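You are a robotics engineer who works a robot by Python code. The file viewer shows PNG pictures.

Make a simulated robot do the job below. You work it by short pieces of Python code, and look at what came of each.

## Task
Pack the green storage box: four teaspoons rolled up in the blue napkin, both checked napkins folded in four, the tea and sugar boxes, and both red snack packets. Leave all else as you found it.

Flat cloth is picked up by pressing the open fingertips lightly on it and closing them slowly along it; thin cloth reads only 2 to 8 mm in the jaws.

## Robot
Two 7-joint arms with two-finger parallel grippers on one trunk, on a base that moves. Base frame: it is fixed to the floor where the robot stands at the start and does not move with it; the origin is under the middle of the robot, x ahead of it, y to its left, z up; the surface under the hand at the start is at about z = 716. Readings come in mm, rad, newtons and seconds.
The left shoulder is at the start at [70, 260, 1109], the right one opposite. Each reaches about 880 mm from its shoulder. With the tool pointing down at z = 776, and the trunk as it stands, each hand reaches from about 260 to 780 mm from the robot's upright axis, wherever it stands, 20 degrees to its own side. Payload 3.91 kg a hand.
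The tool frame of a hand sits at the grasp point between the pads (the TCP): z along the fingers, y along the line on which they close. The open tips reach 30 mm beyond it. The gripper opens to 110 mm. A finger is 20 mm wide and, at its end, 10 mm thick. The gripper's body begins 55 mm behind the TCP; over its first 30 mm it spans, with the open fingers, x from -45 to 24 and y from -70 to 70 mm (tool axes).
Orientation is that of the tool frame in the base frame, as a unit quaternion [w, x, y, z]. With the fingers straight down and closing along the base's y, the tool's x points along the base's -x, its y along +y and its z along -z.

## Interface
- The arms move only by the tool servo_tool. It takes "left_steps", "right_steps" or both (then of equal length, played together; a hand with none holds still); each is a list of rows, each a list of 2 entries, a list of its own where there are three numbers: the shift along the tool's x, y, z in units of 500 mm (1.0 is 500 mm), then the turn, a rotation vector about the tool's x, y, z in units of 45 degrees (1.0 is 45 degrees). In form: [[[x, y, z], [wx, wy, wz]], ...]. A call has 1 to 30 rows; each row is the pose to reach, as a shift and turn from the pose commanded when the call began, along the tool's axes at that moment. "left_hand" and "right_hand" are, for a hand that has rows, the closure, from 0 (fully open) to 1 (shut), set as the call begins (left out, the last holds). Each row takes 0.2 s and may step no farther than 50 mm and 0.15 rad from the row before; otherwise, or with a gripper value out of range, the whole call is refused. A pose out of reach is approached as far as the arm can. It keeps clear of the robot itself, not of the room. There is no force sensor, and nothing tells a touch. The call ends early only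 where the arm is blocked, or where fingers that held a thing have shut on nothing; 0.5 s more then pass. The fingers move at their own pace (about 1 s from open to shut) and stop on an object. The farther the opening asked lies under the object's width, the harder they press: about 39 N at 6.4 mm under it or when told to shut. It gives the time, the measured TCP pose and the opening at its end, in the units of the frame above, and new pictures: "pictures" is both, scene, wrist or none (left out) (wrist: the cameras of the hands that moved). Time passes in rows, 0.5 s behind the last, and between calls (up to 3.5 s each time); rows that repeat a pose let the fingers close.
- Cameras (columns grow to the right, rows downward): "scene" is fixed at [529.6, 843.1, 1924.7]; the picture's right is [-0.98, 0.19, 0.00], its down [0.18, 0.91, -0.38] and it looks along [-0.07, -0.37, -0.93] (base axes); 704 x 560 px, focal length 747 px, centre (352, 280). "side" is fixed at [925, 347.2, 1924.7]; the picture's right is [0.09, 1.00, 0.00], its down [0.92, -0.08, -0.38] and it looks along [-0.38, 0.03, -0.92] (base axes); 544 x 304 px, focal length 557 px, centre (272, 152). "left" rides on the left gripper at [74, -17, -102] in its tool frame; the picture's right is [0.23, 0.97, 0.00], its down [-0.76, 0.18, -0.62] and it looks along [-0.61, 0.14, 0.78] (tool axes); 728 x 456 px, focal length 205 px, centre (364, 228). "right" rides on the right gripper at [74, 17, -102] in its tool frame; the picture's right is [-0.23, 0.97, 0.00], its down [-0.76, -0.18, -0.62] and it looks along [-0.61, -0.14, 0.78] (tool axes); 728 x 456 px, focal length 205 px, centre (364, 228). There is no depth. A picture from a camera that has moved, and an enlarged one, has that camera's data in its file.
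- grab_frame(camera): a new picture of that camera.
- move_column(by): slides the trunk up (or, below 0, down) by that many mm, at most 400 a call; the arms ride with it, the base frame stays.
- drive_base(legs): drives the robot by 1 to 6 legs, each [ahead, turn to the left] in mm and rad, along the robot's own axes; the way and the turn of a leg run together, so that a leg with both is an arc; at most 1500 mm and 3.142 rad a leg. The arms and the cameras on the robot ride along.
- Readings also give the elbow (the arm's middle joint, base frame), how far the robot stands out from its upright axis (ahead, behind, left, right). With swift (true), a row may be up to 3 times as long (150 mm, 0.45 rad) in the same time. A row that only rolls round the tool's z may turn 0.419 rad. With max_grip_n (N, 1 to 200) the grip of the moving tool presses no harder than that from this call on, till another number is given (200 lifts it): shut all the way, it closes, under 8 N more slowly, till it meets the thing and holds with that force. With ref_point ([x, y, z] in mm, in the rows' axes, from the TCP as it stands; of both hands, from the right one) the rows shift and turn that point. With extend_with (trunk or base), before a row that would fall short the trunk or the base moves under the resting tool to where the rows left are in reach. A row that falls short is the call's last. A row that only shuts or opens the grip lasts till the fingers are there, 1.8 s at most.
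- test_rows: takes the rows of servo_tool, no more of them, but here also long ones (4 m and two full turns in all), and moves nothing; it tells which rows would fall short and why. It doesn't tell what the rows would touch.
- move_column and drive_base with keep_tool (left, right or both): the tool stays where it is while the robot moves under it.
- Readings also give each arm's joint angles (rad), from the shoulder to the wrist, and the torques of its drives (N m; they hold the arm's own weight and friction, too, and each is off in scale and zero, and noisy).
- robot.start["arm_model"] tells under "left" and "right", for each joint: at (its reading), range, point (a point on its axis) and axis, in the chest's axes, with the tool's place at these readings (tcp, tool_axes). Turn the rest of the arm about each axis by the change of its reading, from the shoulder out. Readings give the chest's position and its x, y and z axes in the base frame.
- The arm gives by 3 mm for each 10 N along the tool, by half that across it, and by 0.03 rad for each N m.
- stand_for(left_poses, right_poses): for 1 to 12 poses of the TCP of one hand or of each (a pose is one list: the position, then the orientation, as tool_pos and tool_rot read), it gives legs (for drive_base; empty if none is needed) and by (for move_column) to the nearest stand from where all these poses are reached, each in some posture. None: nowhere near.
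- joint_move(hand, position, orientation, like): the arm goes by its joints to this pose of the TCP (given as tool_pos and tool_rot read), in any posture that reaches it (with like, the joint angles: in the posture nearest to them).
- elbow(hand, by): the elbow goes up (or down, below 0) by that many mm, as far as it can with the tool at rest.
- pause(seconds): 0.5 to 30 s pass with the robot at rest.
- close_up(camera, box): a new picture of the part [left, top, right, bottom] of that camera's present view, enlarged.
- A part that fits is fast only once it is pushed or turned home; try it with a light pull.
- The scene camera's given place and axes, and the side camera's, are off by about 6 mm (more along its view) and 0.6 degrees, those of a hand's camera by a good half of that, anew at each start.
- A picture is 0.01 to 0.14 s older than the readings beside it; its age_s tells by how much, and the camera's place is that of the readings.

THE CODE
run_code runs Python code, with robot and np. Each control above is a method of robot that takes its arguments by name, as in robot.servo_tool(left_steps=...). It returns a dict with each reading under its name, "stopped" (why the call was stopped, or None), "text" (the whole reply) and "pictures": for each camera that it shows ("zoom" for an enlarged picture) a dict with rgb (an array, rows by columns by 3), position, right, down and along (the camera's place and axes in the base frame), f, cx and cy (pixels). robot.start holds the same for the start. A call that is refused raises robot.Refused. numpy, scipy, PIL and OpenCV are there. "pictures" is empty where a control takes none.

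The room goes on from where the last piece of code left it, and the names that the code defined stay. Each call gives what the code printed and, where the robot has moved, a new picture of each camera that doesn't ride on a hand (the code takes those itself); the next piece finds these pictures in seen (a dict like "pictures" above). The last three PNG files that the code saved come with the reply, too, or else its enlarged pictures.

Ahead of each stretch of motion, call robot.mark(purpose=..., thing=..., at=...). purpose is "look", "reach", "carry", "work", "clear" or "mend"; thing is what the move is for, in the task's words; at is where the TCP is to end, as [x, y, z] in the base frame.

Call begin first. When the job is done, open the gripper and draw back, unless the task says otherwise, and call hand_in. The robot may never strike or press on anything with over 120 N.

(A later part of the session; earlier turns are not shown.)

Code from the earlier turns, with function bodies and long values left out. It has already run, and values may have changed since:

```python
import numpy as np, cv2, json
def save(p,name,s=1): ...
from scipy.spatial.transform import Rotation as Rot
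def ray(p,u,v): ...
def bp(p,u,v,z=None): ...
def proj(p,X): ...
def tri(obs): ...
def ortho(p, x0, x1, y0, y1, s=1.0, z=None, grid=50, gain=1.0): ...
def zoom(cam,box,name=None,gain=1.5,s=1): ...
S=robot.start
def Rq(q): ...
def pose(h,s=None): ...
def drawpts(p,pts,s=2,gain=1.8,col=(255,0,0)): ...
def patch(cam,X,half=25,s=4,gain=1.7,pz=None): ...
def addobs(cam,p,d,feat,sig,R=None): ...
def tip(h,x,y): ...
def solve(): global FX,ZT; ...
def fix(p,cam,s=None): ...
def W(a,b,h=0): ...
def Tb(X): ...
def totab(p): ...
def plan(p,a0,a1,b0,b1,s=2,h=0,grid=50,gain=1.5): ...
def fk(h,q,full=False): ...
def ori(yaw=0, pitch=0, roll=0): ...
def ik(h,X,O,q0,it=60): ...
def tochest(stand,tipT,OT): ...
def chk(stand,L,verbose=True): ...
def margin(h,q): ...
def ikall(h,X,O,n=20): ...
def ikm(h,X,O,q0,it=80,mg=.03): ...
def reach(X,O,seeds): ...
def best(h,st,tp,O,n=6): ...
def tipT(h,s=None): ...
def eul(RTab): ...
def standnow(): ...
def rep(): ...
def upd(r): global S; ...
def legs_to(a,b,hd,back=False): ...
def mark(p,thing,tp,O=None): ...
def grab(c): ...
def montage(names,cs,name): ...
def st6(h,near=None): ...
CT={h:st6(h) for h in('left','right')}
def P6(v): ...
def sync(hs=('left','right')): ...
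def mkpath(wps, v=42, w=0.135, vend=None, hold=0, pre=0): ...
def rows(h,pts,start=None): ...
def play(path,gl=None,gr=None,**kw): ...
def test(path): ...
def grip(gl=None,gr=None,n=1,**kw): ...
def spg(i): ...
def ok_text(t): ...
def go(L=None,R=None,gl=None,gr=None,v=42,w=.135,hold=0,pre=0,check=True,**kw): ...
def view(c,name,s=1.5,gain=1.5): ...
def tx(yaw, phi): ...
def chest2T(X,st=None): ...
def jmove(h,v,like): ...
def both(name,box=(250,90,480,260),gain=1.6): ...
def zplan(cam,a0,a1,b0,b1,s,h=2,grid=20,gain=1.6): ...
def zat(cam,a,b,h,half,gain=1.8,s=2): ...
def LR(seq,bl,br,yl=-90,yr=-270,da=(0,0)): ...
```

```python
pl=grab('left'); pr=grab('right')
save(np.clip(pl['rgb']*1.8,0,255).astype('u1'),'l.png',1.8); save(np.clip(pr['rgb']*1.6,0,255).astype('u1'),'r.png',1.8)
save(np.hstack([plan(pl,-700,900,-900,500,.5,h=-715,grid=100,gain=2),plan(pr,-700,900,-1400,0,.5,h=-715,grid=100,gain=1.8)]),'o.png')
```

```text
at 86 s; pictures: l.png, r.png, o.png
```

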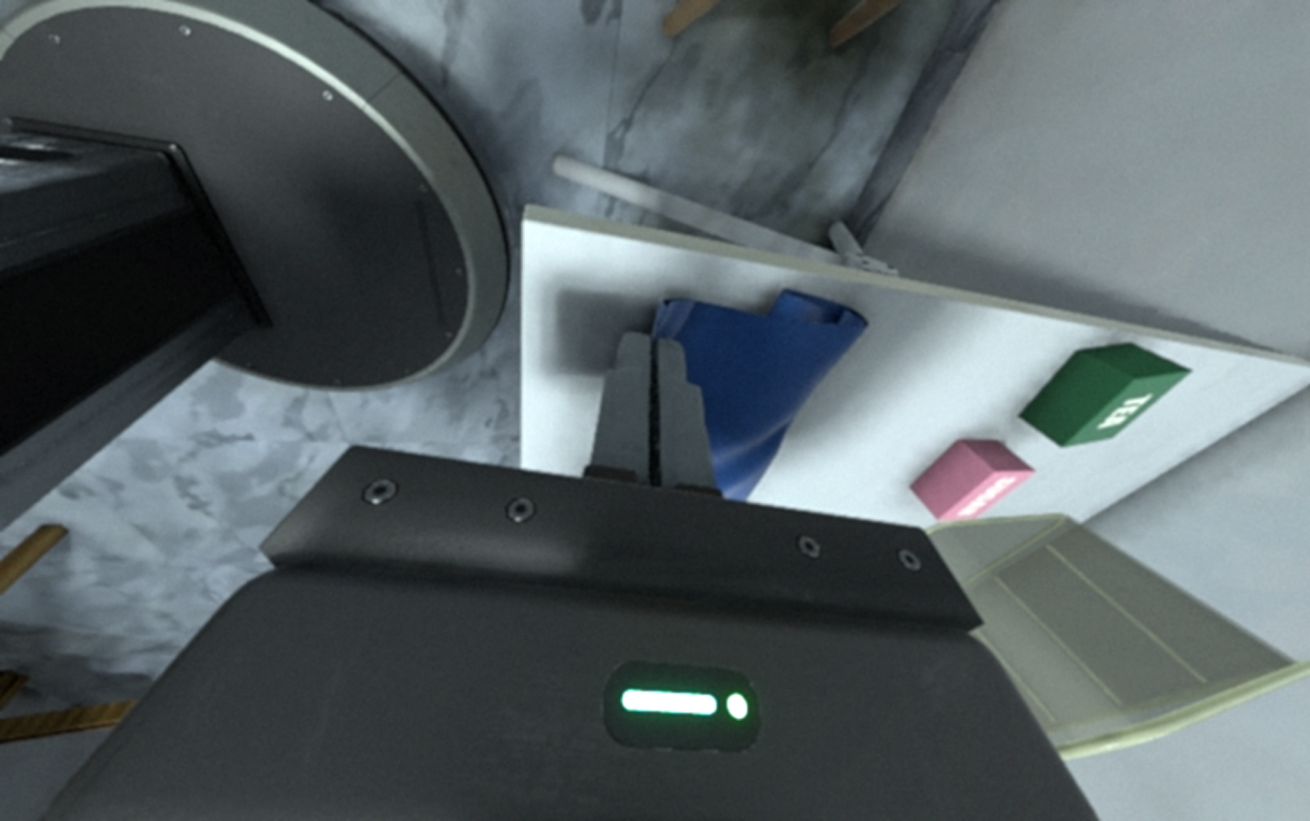

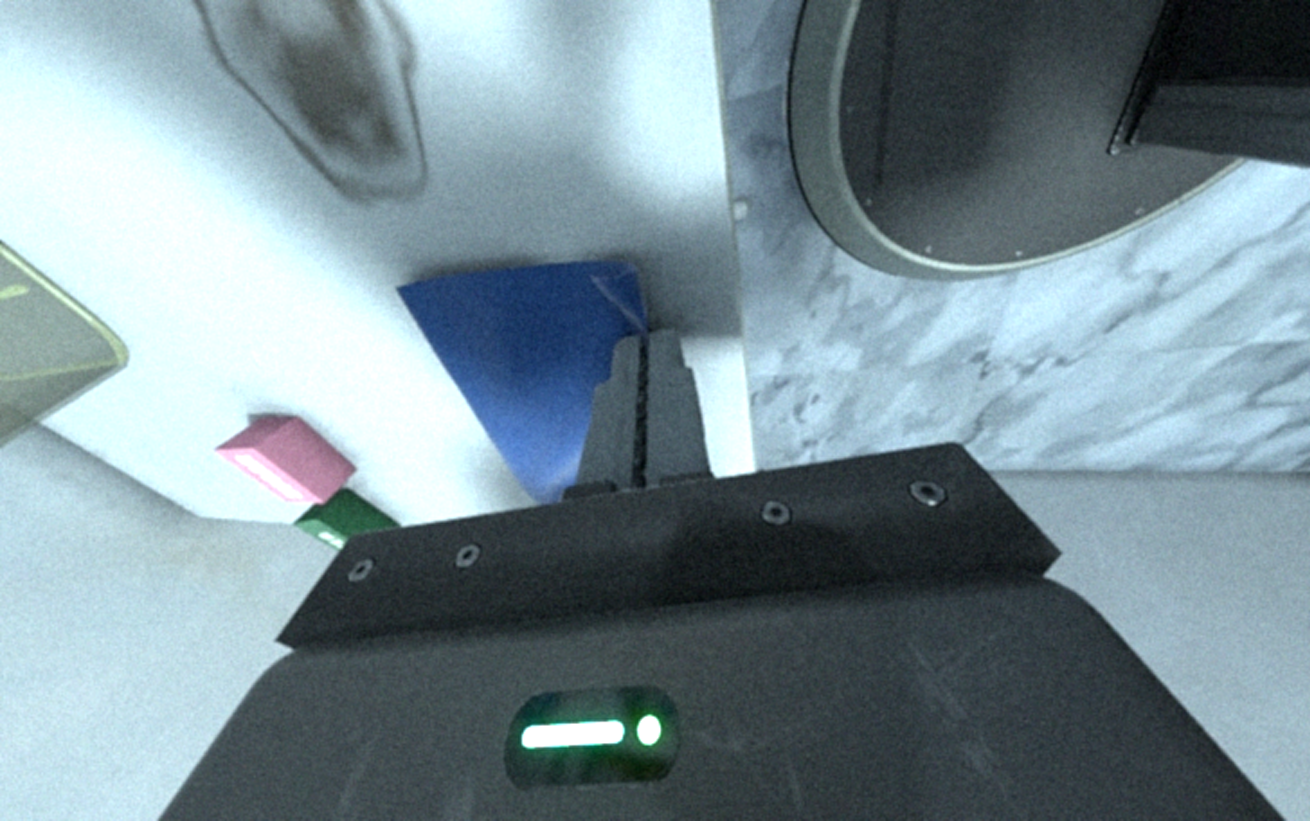

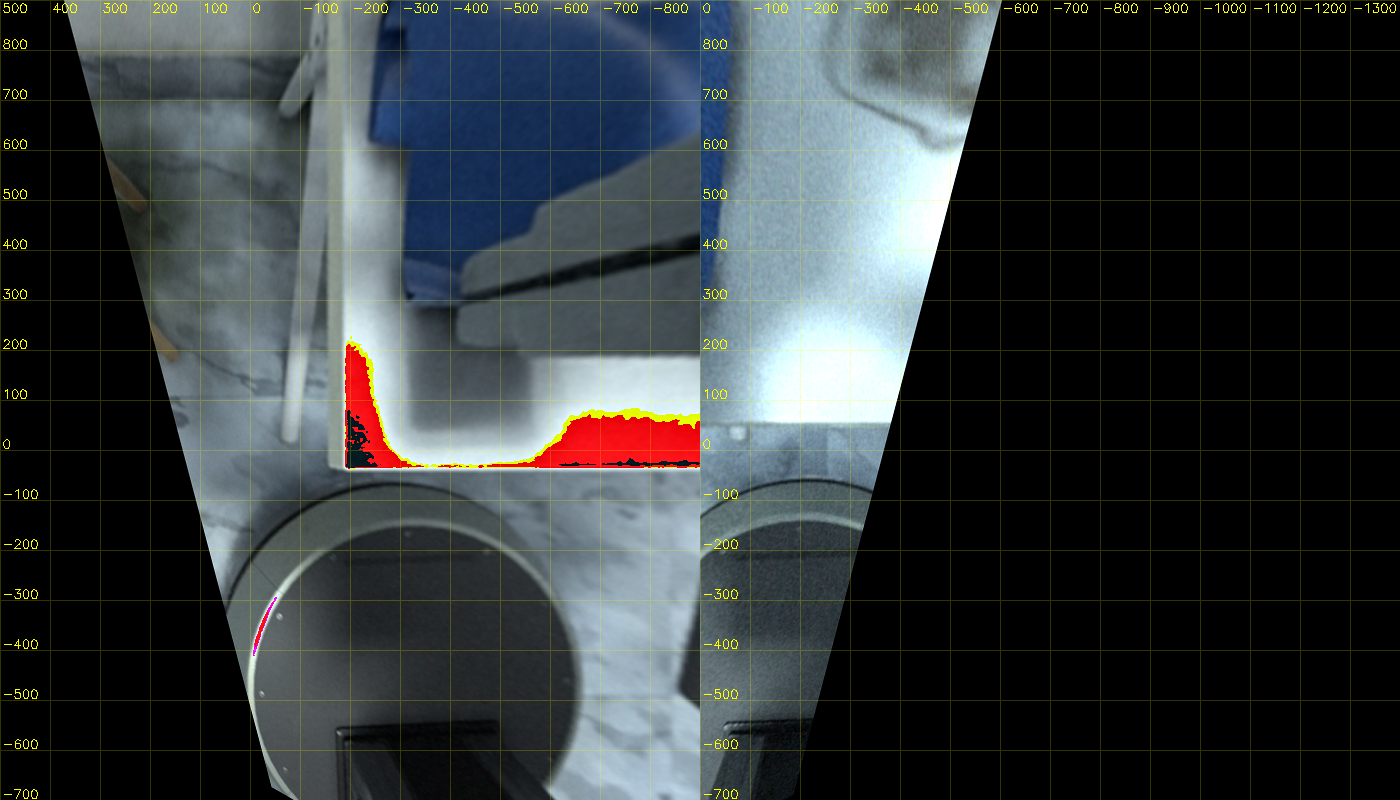

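```python
go(L=[[51,-38,12,-90,12,0]],R=[[35,-193,12,-270,12,0]],v=10)
grip(14,14)
mark('clear','blue napkin',(30,-115,50))
go(L=[[40,-38,10,-90,7,0],[28,-38,12,-90,2,0],[26,-42,45,-90,0,0]],R=[[24,-193,10,-270,7,0],[12,-194,12,-270,2,0],[10,-235,60,-270,0,0]],v=20); rep()
save(zat('side',100,-115,10,170),'a.png'); both('w.png',(200,60,540,280)); save(zplan('scene',0,220,-260,10,3.5,h=12),'b.png')
```

```text
t 89.2 stopped None stand [-332.3 -223.9    2.3 1109.6]
  left tip [ 25.6 -41.7  44.7] ypr [-89.9   0.    0.2] gap 13.8 cmd-meas [ 0.4 -0.3  0.3] q [ 1.75  0.35 -2.07  2.33 -1.14 -0.17  1.86]
  right tip [  10.4 -236.    60.4] ypr [90.1  0.1 -0.1] gap 14.0 cmd-meas [-0.4  1.  -0.4] q [ 1.73 -0.04 -1.91  2.16 -1.2  -0.05  2.2 ]
at 89 s; pictures: scene, side, a.png, w.png, b.png
```

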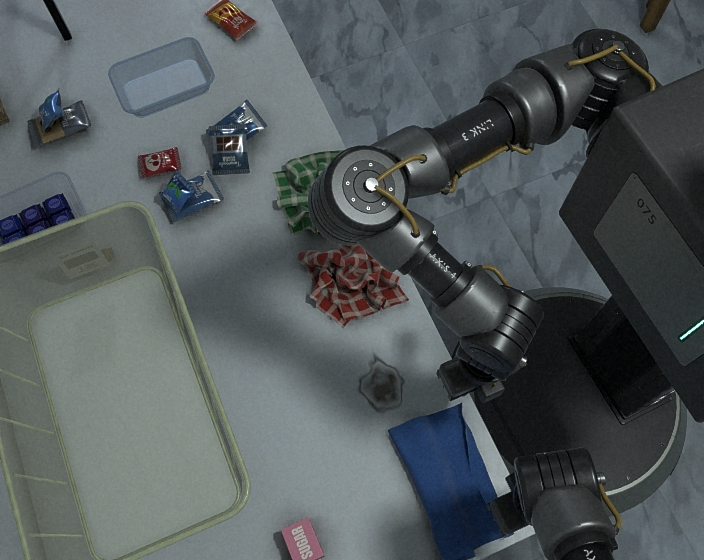

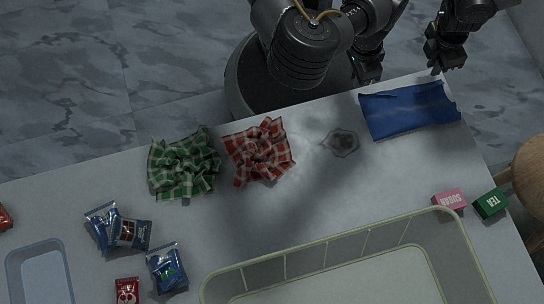

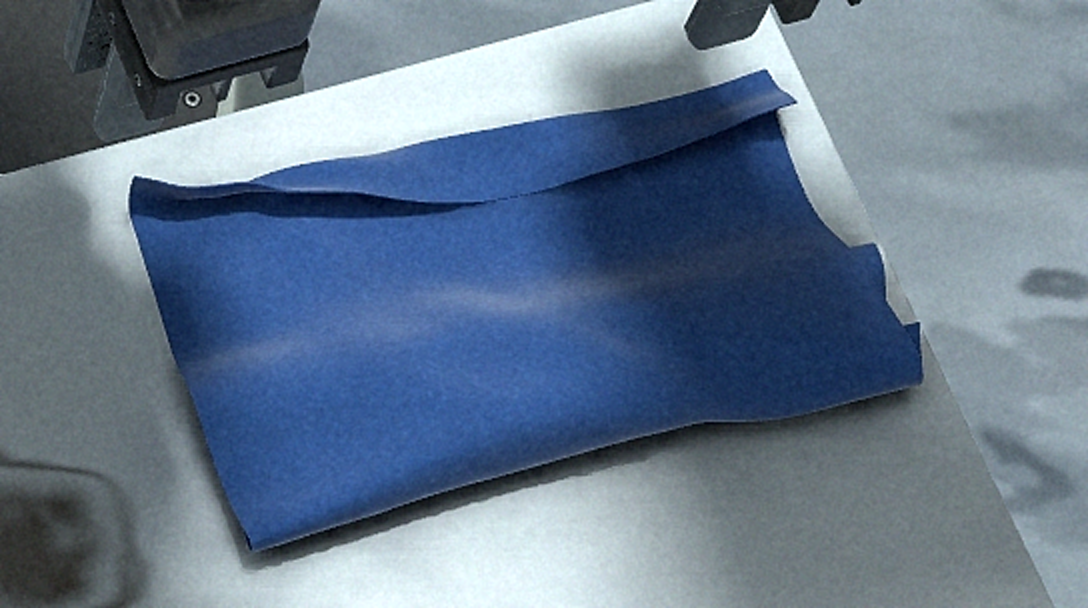

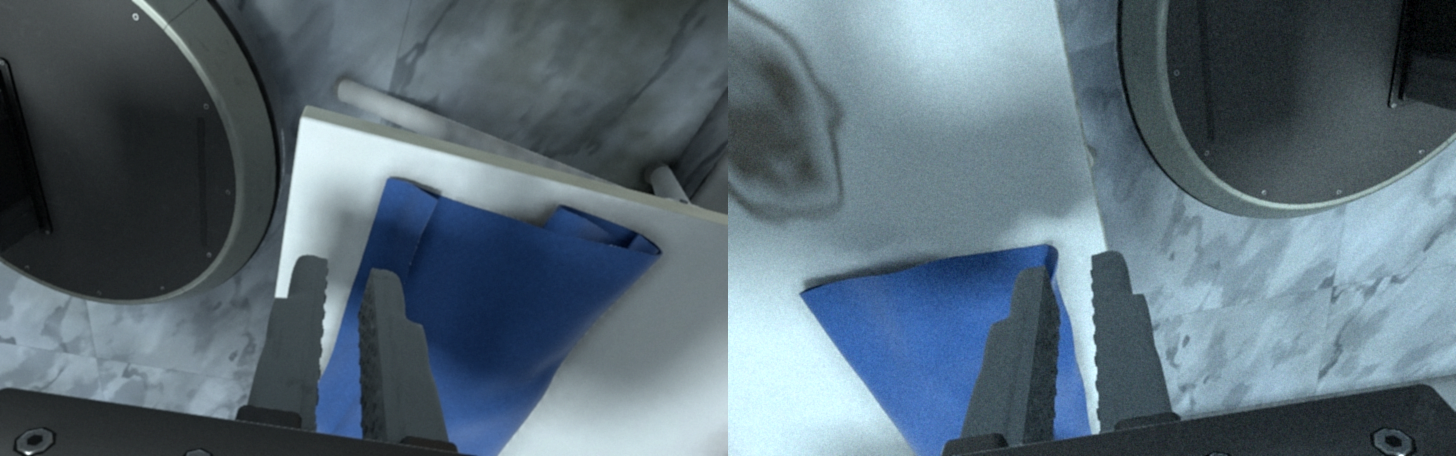

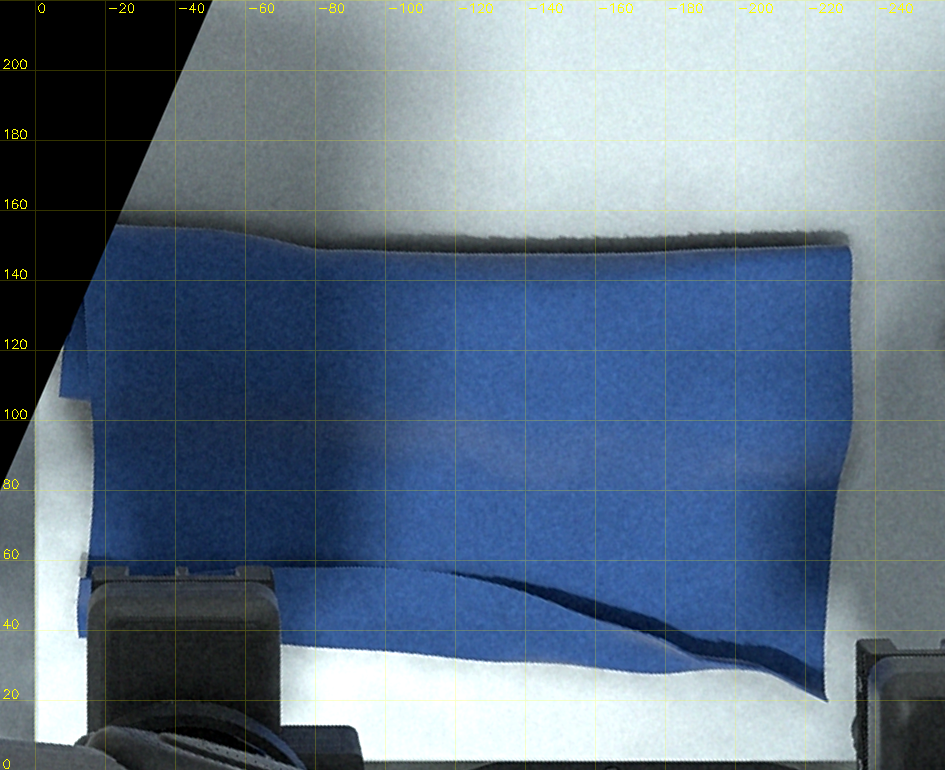

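```python
# planning check for the box
st2=(-195,-520,0,1109)
def armclear(h,st,v,seed):
    X,Oc=tochest(st,v[:3],ori(*v[3:])); q,e=ik(h,X,Oc,seed,150); x,o,pts,_=fk(h,q,True); pts=chest2T(pts,st)
    # distance of forearm line to near rim
    seg=np.vstack([np.linspace(pts[3],pts[4],20),np.linspace(pts[4],pts[5],8),np.linspace(pts[5],chest2T(x,st),10)])
    d=np.hypot(seg[:,0]-372,seg[:,2]-175).min()
    return q.round(2),round(e,1),'rimdist',round(d),'elbow',pts[3].round(0),'w',pts[4].round(0),pts[5].round(0)
for v in [(520,-275,5,-180,15,15),(520,-318,80,-180,15,0),(520,-330,270,-180,15,0),(472,-350,5,-180,10,0),(472,-480,5,-180,10,0)]:
    print(v,armclear('left',st2,v,[1.7,.1,-2.3,1.,-1,.3,0]))
mark('reach','roll of teaspoons',(124,-115,2))
go(L=[[70,-75,62,-90,0,6],[123,-120,48,-90,0,15],[123.5,-118,32,-90,0,15]],R=[[25,-320,105,-270,0,0],[45,-385,125,-270,0,0],[56,-410,130,-270,0,0]],gl=68); rep()
view('left','l.png'); save(zplan('left',40,200,-200,10,4.5,h=12),'b.png')
```

```text
(520, -275, 5, -180, 15, 15) (array([ 1.66,  0.03, -2.54,  0.95, -0.87,  0.22, -0.52]), np.float64(0.3), 'rimdist', 97, 'elbow', array([ 254., -265.,  401.]), 'w', array([ 429., -356.,  275.]), array([ 463., -330.,  210.]))
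(520, -318, 80, -180, 15, 0) (array([ 1.81,  0.17, -2.39,  1.13, -0.79,  0.3 , -0.48]), np.float64(0.0), 'rimdist', 119, 'elbow', array([ 246., -218.,  463.]), 'w', array([ 424., -329.,  359.]), array([ 463., -318.,  293.]))
(520, -330, 270, -180, 15, 0) (array([ 2.11,  0.12, -2.35,  1.06, -1.01,  0.59, -0.57]), np.float64(0.0), 'rimdist', 187, 'elbow', array([ 211., -237.,  569.]), 'w', array([ 411., -353.,  535.]), array([ 463., -330.,  483.]))
(472, -350, 5, -180, 10, 0) (array([ 1.7 ,  0.13, -2.38,  1.18, -0.79,  0.24, -0.4 ]), np.float64(0.0), 'rimdist', 69, 'elbow', array([ 252., -233.,  421.]), 'w', array([ 404., -357.,  293.]), array([ 434., -350.,  222.]))
(472, -480, 5, -180, 10, 0) (array([ 1.64, -0.17, -2.37,  0.91, -0.86,  0.35, -0.31]), np.float64(0.1), 'rimdist', 69, 'elbow', array([ 245., -346.,  397.]), 'w', array([ 396., -488.,  289.]), array([ 434., -480.,  222.]))
t 90.9 stopped None stand [-332.1 -223.7    2.3 1109.3]
  left tip [ 123.5 -117.4   31.8] ypr [-89.8  -0.2  14.8] gap 68.2 cmd-meas [-0.1 -0.7  0.2] q [ 1.78 -0.08 -2.17  1.74 -1.19  0.15  1.71]
  right tip [  56.8 -411.   130.3] ypr [90.1 -0.  -0.2] gap 14.0 cmd-meas [-0.8  0.9 -0.3] q [ 1.93  0.52 -1.94  2.39 -1.22  0.08  1.86]
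at 91 s; pictures: scene, side, l.png, b.png
```

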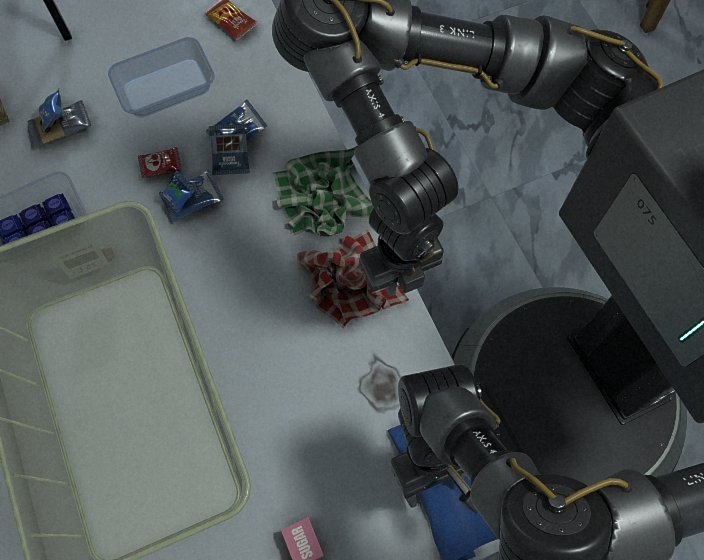

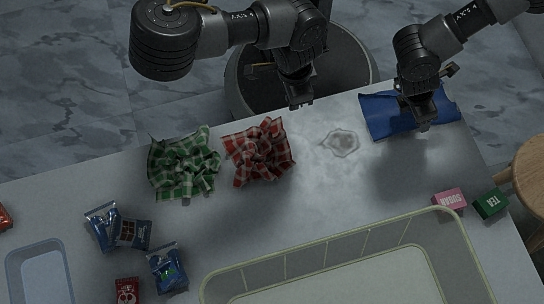

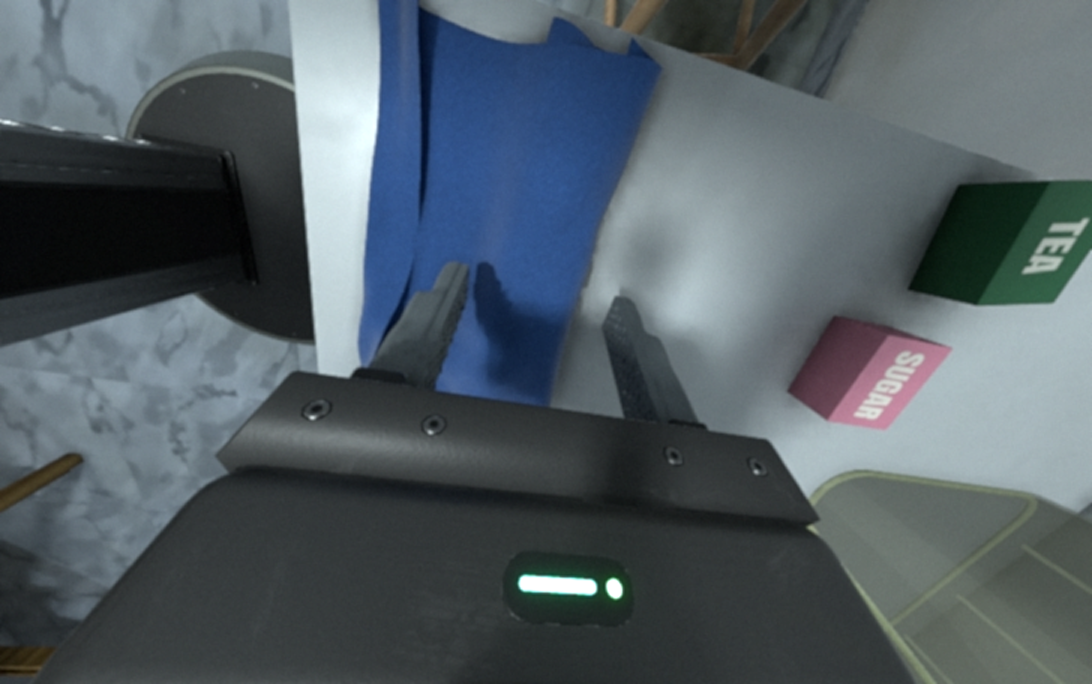

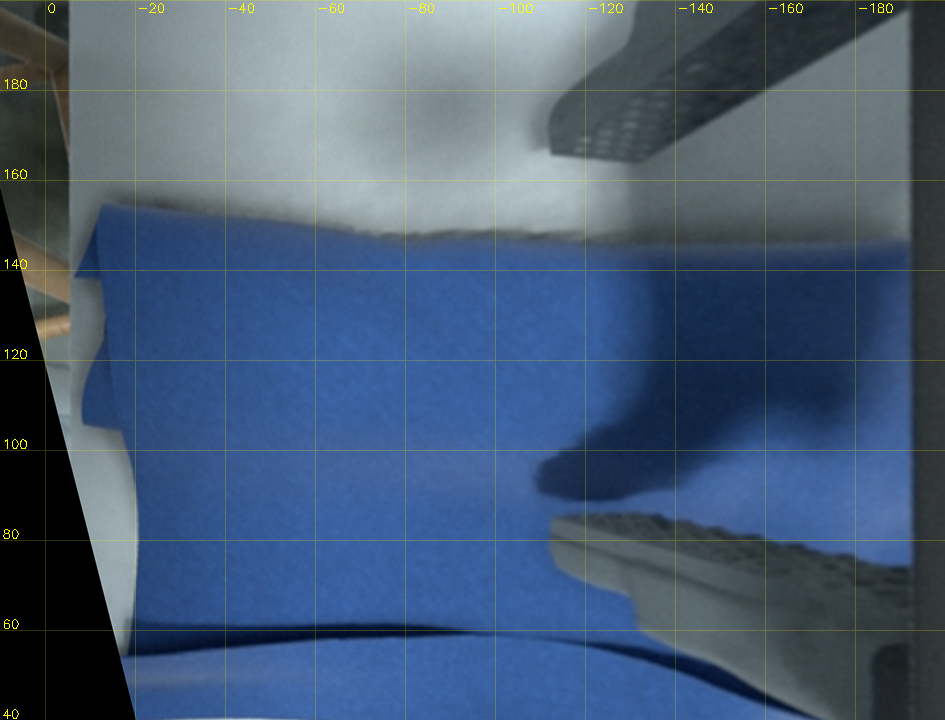

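```python
go(L=[[123.5,-112,5.3,-90,0,15]],v=12)
grip(gl=0,max_grip_n=7.5,n=1); rep()
view('left','l.png'); save(zat('side',110,-115,10,170),'a.png')
```

```text
t 96.6 stopped None stand [-332.5 -224.4    2.3 1109.3]
  left tip [ 123.6 -112.3    6.1] ypr [-90.   -0.1  15.2] gap 12.6 cmd-meas [-0.1  0.4 -0.8] q [ 1.72 -0.08 -2.2   1.7  -1.18  0.11  1.7 ]
  right tip [  56.4 -411.3  130.2] ypr [90.1  0.1 -0.1] gap 14.0 cmd-meas [-0.4  1.2 -0.2] q [ 1.93  0.52 -1.94  2.4  -1.22  0.08  1.87]
at 99 s; pictures: scene, side, l.png, a.png
```

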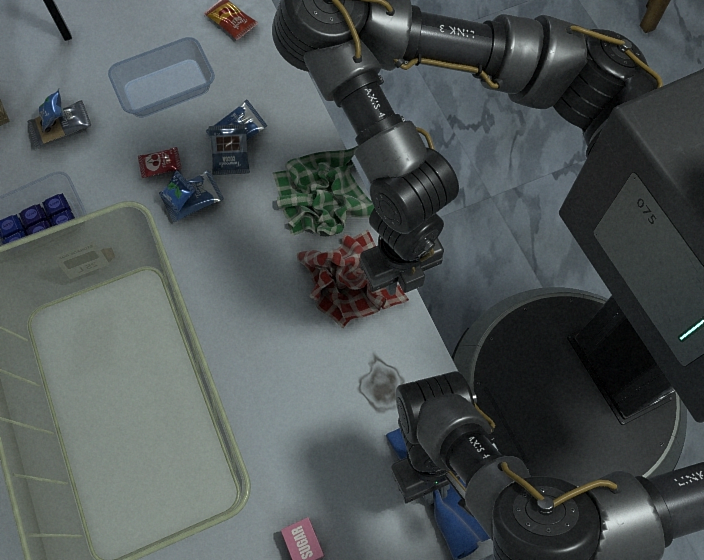

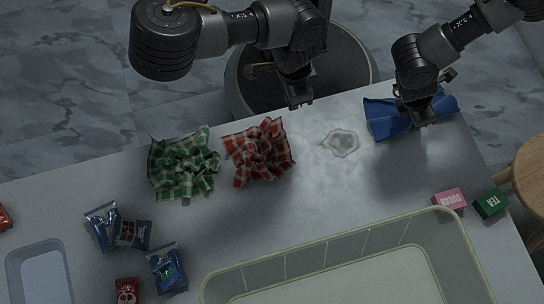

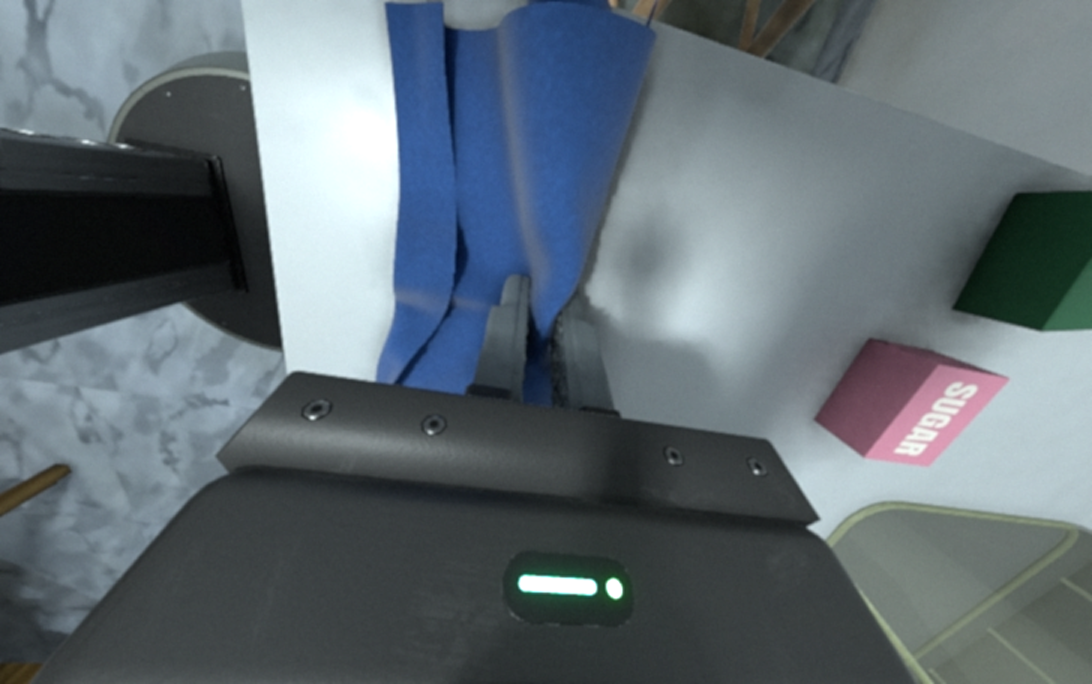

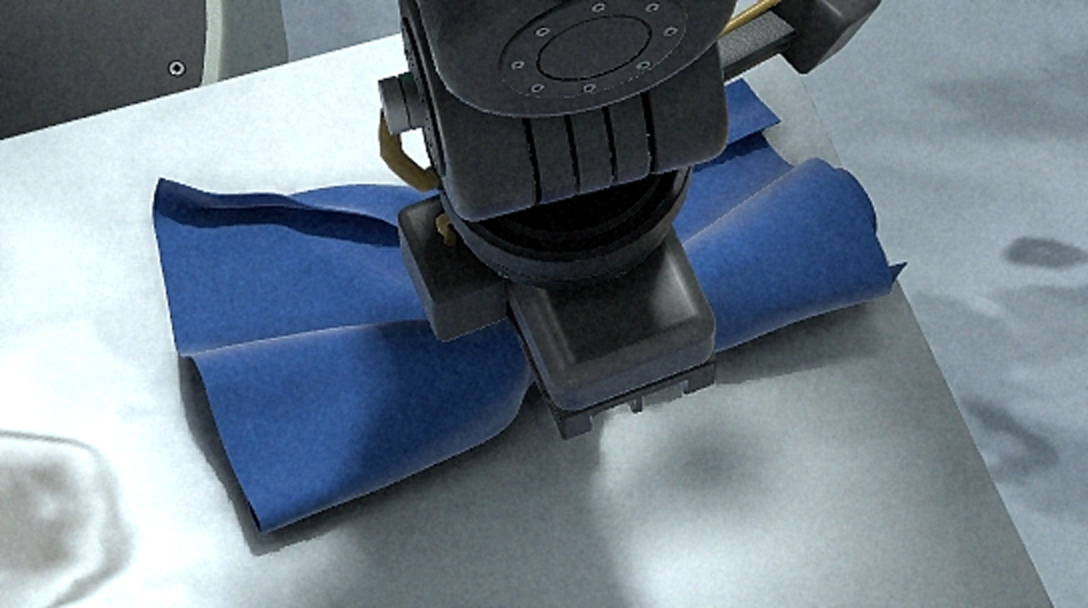

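```python
mark('carry','roll of teaspoons',(520,-275,5),ori(-180,15,15))
def ypr_rot(base,dyaw):
    e=eul(Rot.from_euler('z',dyaw,degrees=True).as_matrix()@ori(*base)); e[0]+=360*np.round((base[0]+dyaw-e[0])/360); return list(e)
b0=(-90,0,15)
go(L=[[123,-112,40,*b0],[122,-112,110,*b0]],gl=0,max_grip_n=14,v=22); rep()
view('left','l.png'); save(zat('side',115,-115,90,190),'a.png'); save(zat('right',115,-115,80,150,s=1.5),'r.png')
```

```text
t 102.4 stopped None stand [-332.2 -224.2    2.3 1109.6]
  left tip [ 122.2 -111.8  110.5] ypr [-90.   -0.   15.1] gap 8.8 cmd-meas [-0.2 -0.1 -0.5] q [ 1.93 -0.03 -2.08  1.83 -1.25  0.27  1.73]
  right tip [  56.6 -411.3  130.1] ypr [90.1 -0.  -0.2] gap 14.0 cmd-meas [-0.6  1.2 -0.1] q [ 1.93  0.52 -1.94  2.4  -1.22  0.08  1.87]
at 107 s; pictures: scene, side, l.png, a.png, r.png
```

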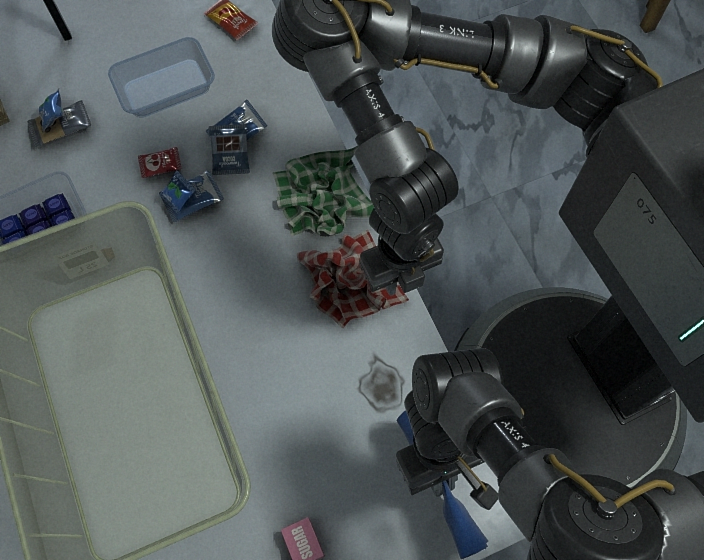

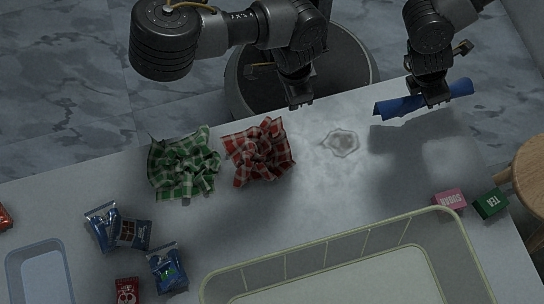

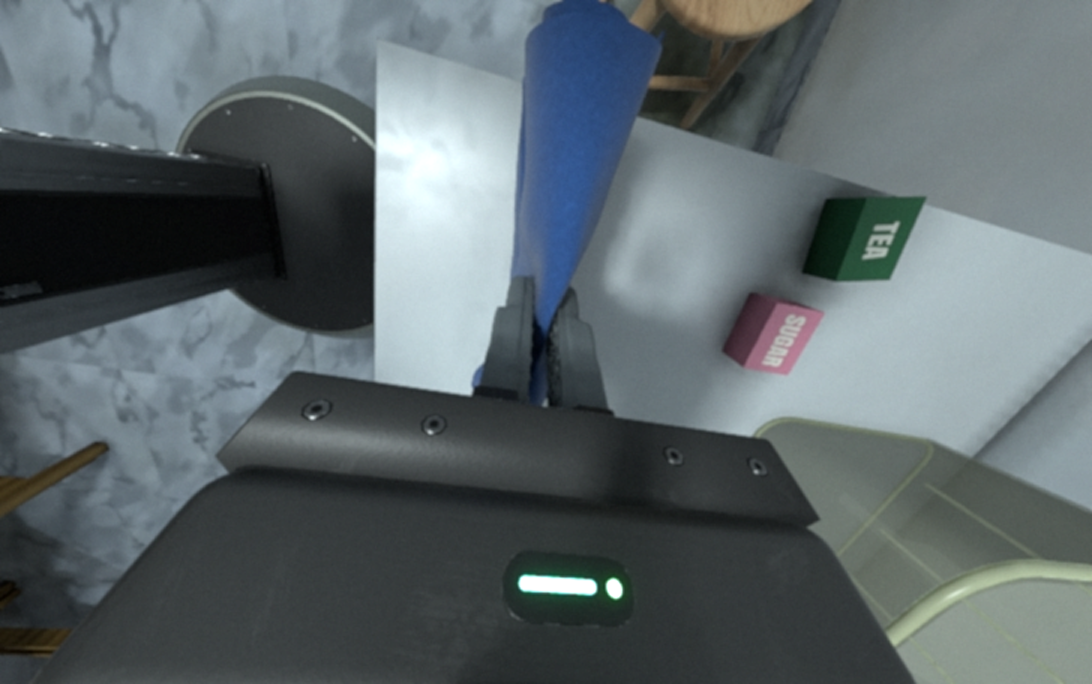

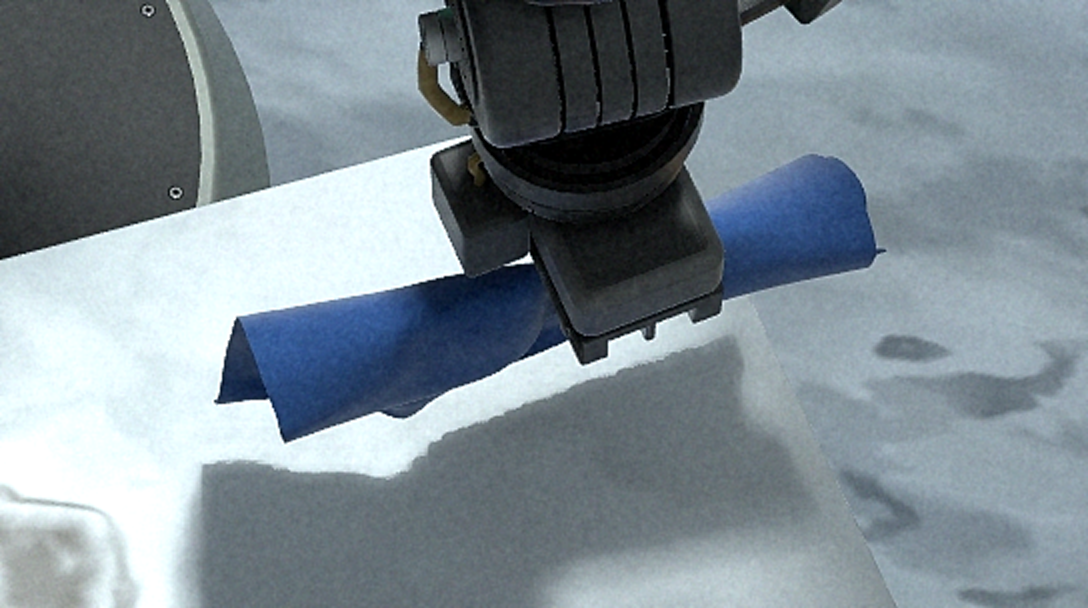

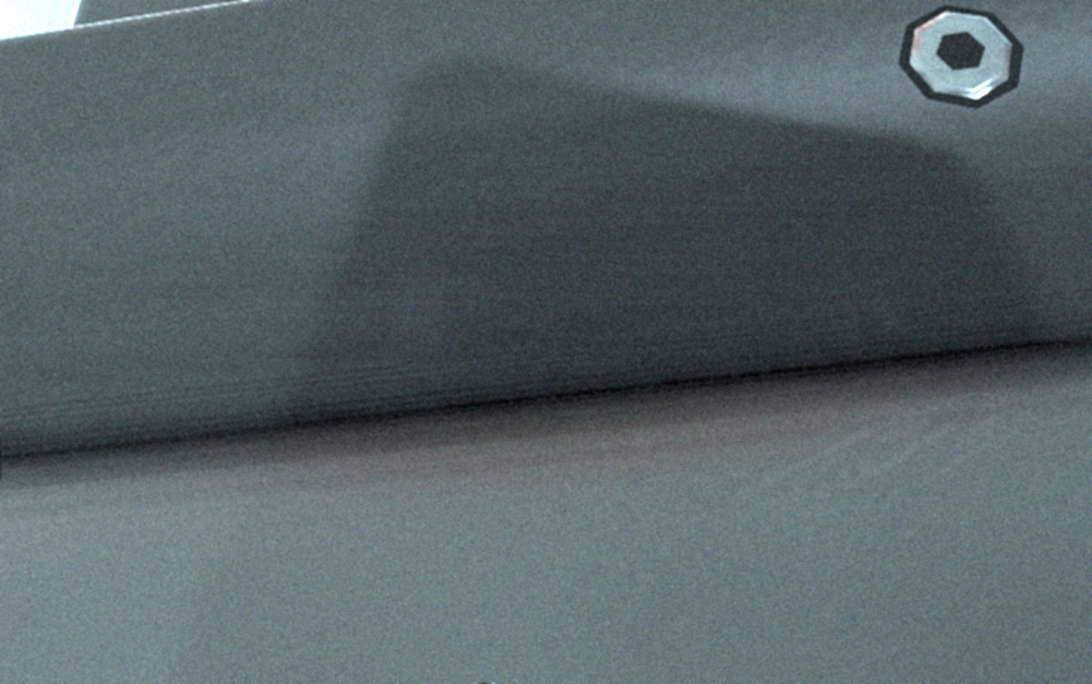

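```python
go(L=[[125,-70,215]+ypr_rot(b0,-45),[135,-20,275]+ypr_rot(b0,-88)]); rep()
def drive(legs,**kw):
    old=standnow(); r=upd(robot.drive_base(legs=legs,**kw)); new=standnow()
    for h in CT: CT[h][3]+=new[2]-old[2]
    sync(); rep(); return r
lg=legs_to(-195,-520,0); print(lg)
r=drive(lg)
view('left','l.png'); save(zat('side',*tipT('left'),190),'a.png')
```

```text
t 115.4 stopped None stand [-332.1 -224.3    2.3 1109.5]
  left tip [135.1 -19.4 275.2] ypr [-178.    14.7    0.5] gap 8.6 cmd-meas [-0.2 -0.6 -0.2] q [ 2.34  0.47 -2.01  2.2  -1.15  0.26  0.11]
  right tip [  56.5 -411.4  130.1] ypr [90.1 -0.  -0.2] gap 14.0 cmd-meas [-0.5  1.3 -0.1] q [ 1.93  0.52 -1.94  2.4  -1.22  0.08  1.87]
[[0, -1.1765406227463504], [325.97889317822717, 0], [0, 1.1366369589926688]]
t 136.1 stopped None stand [-186.5 -520.3    0.  1109.5]
  left tip [ 288.3 -334.   274.9] ypr [ 1.799e+02  1.520e+01 -1.000e-01] gap 8.4 cmd-meas [ 0. -0.  0.] q [ 2.34  0.47 -2.01  2.2  -1.15  0.25  0.12]
  right tip [ 194.7 -722.4  130.2] ypr [87.9 -0.  -0.2] gap 14.0 cmd-meas [0. 0. 0.] q [ 1.93  0.52 -1.94  2.39 -1.22  0.08  1.87]
at 139 s; pictures: scene, side, l.png, a.png
```

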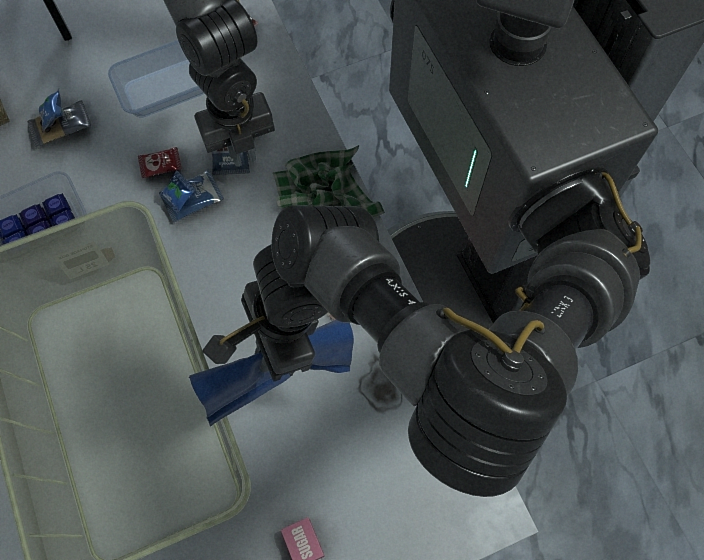

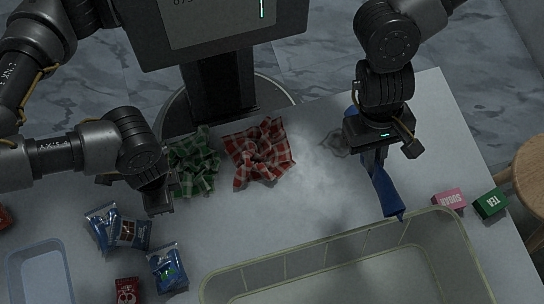

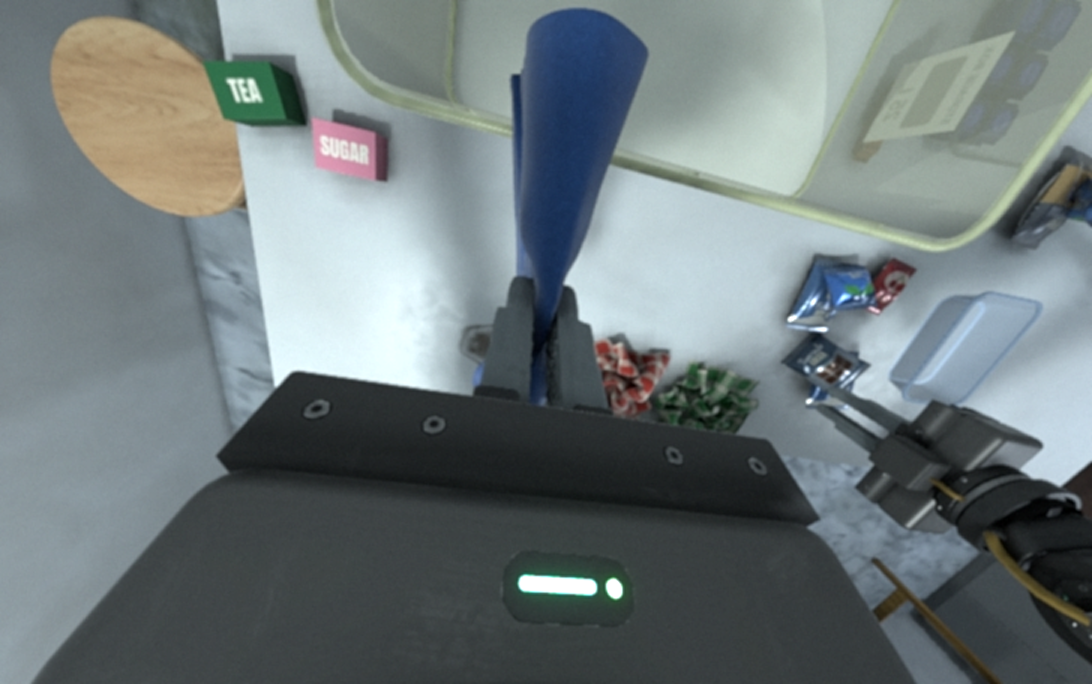

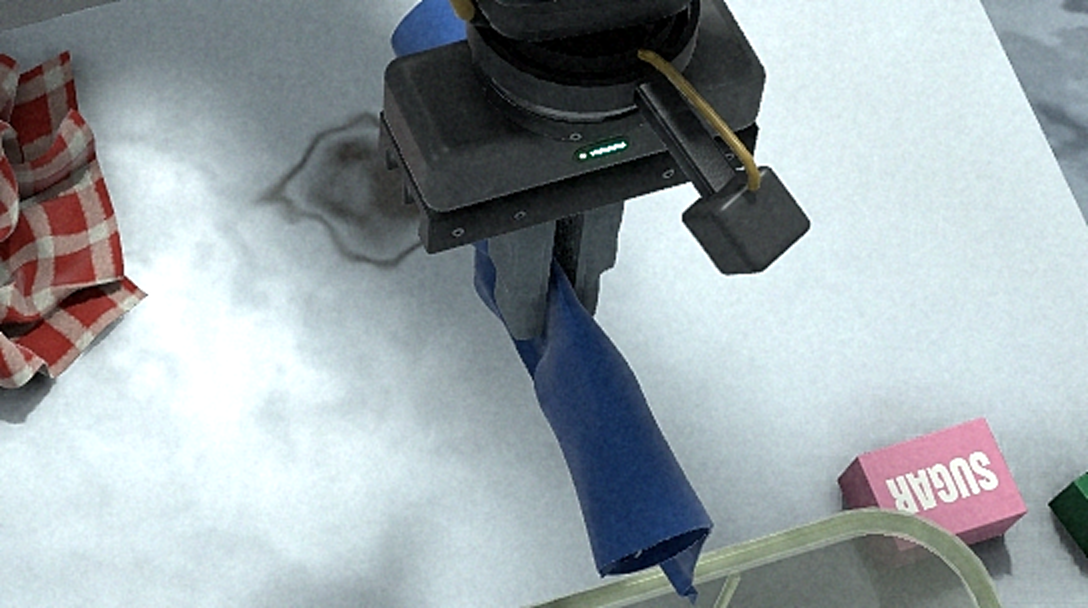

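```python
CT['left'][3]=-180.1 if CT['left'][3]>0 else CT['left'][3]; print(CT)
e=[-180,15,0]
go(L=[[440,-328,280]+e,[522,-325,258]+e,[528,-325,190]+e,[528,-325,100]+e]); rep()
view('left','l.png'); save(zat('scene',528,-325,80,150,s=1.5),'a.png'); save(zat('side',480,-325,80,150),'b.png')
```

```text
{'left': array([ 2.88348921e+02, -3.33982813e+02,  2.74855803e+02, -1.80116489e+02,
        1.52456288e+01, -7.44149866e-02]), 'right': array([ 1.94687605e+02, -7.22408344e+02,  1.30200120e+02, -2.72121124e+02,
       -1.94730732e-02, -1.60800079e-01])}
t 146.9 stopped None stand [-186.3 -521.2    0.  1109.7]
  left tip [ 527.8 -325.8   99.7] ypr [ 1.799e+02  1.500e+01 -1.000e-01] gap 8.4 cmd-meas [0.2 0.8 0.3] q [ 1.78  0.21 -2.17  1.09 -0.99  0.22 -0.61]
  right tip [ 195.  -723.1  130. ] ypr [87.8 -0.  -0.2] gap 14.0 cmd-meas [-0.3  0.7  0.2] q [ 1.93  0.52 -1.94  2.39 -1.22  0.08  1.87]
at 147 s; pictures: scene, side, l.png, a.png, b.png
```

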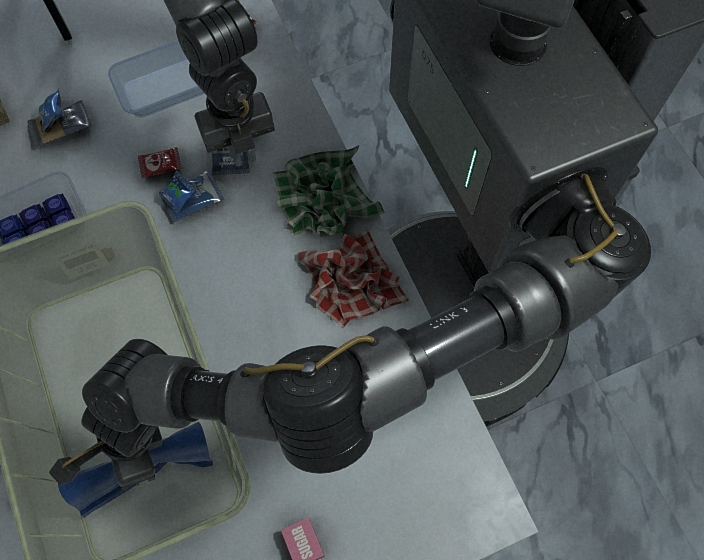

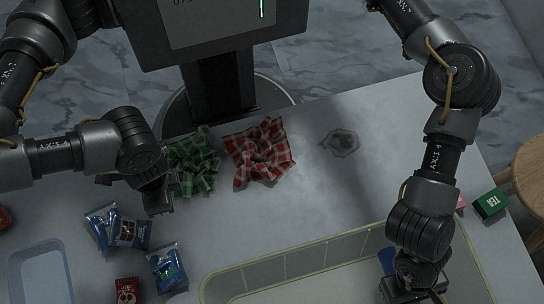

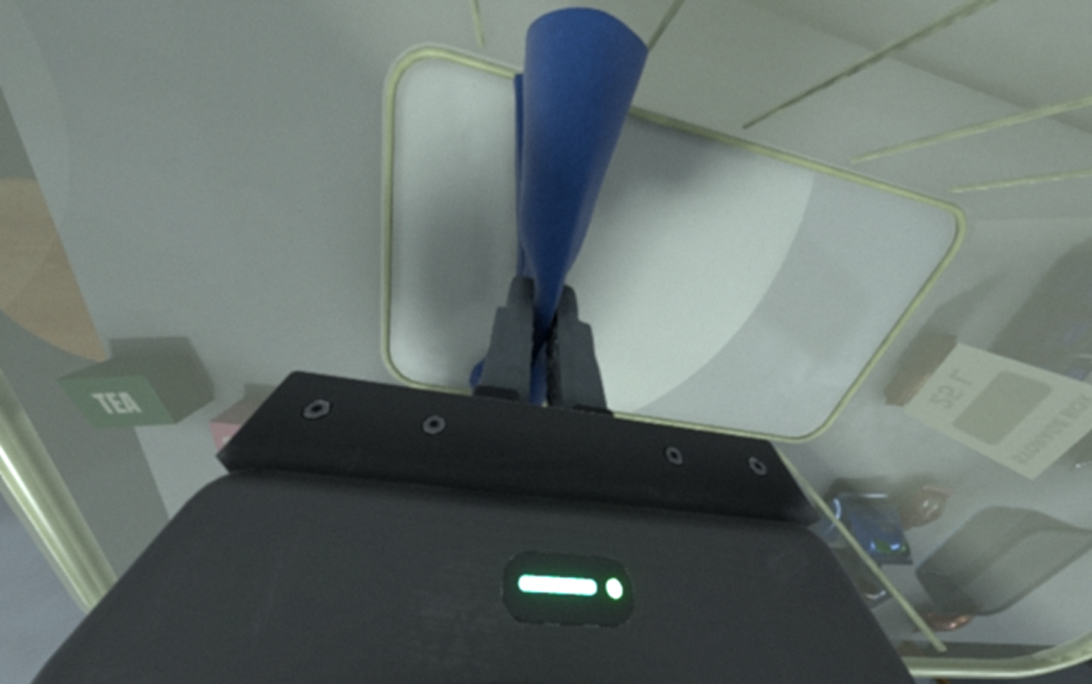

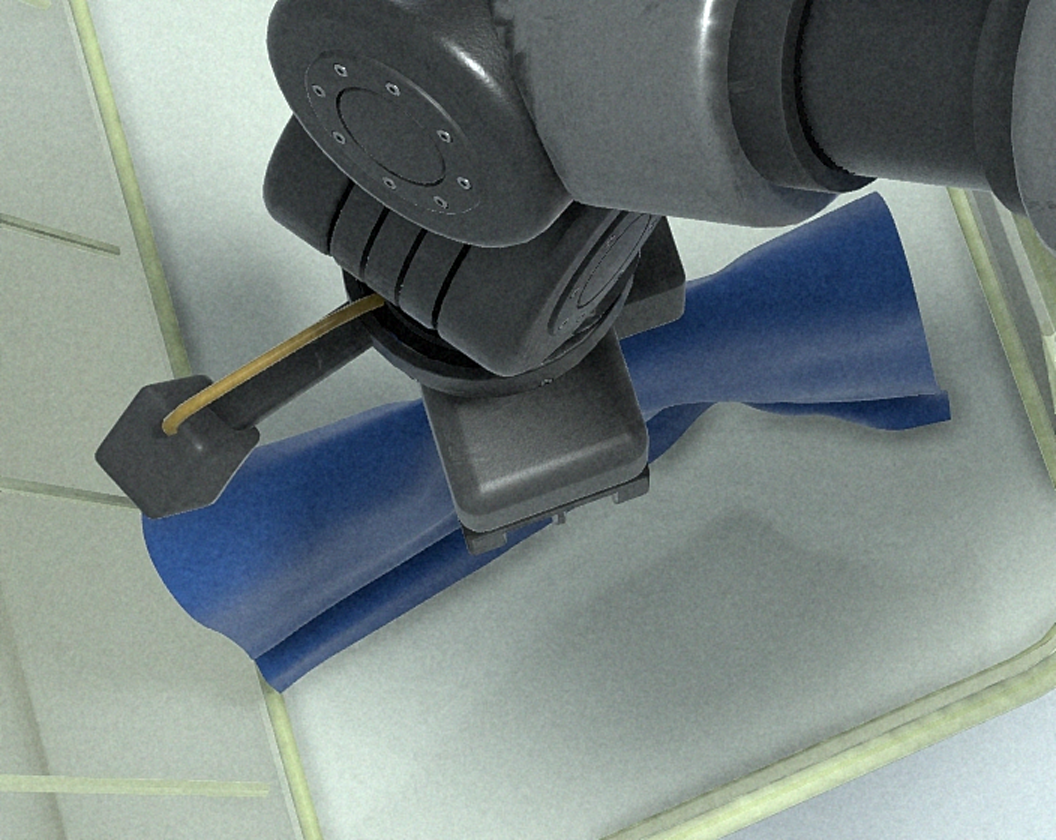

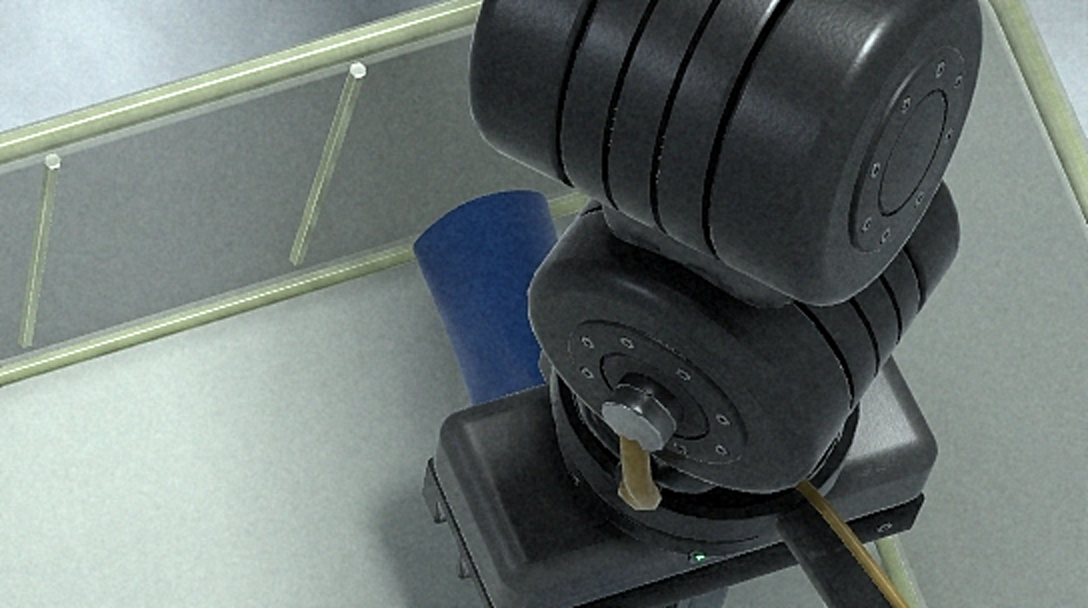

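```python
go(L=[[527,-330,66,-180,15,0],[527,-314,43,-180,15,2],[527,-293,23,-180,15,5],[527,-280,12.5,-180,15,8]],v=16); rep()
view('left','l.png'); save(zat('scene',528,-285,10,150,s=1.5),'a.png')
```

```text
t 149.2 stopped None stand [-187.2 -521.7    0.  1110.9]
  left tip [ 527.5 -281.8   15.7] ypr [179.9  15.2   8.1] gap 8.6 cmd-meas [-0.4  1.9 -3.2] q [ 1.61  0.18 -2.21  0.96 -0.98  0.09 -0.7 ]
  right tip [ 194.1 -723.6  130. ] ypr [87.8  0.1 -0.1] gap 14.0 cmd-meas [0.7 1.2 0.2] q [ 1.93  0.52 -1.94  2.39 -1.22  0.08  1.87]
at 150 s; pictures: scene, side, l.png, a.png
```

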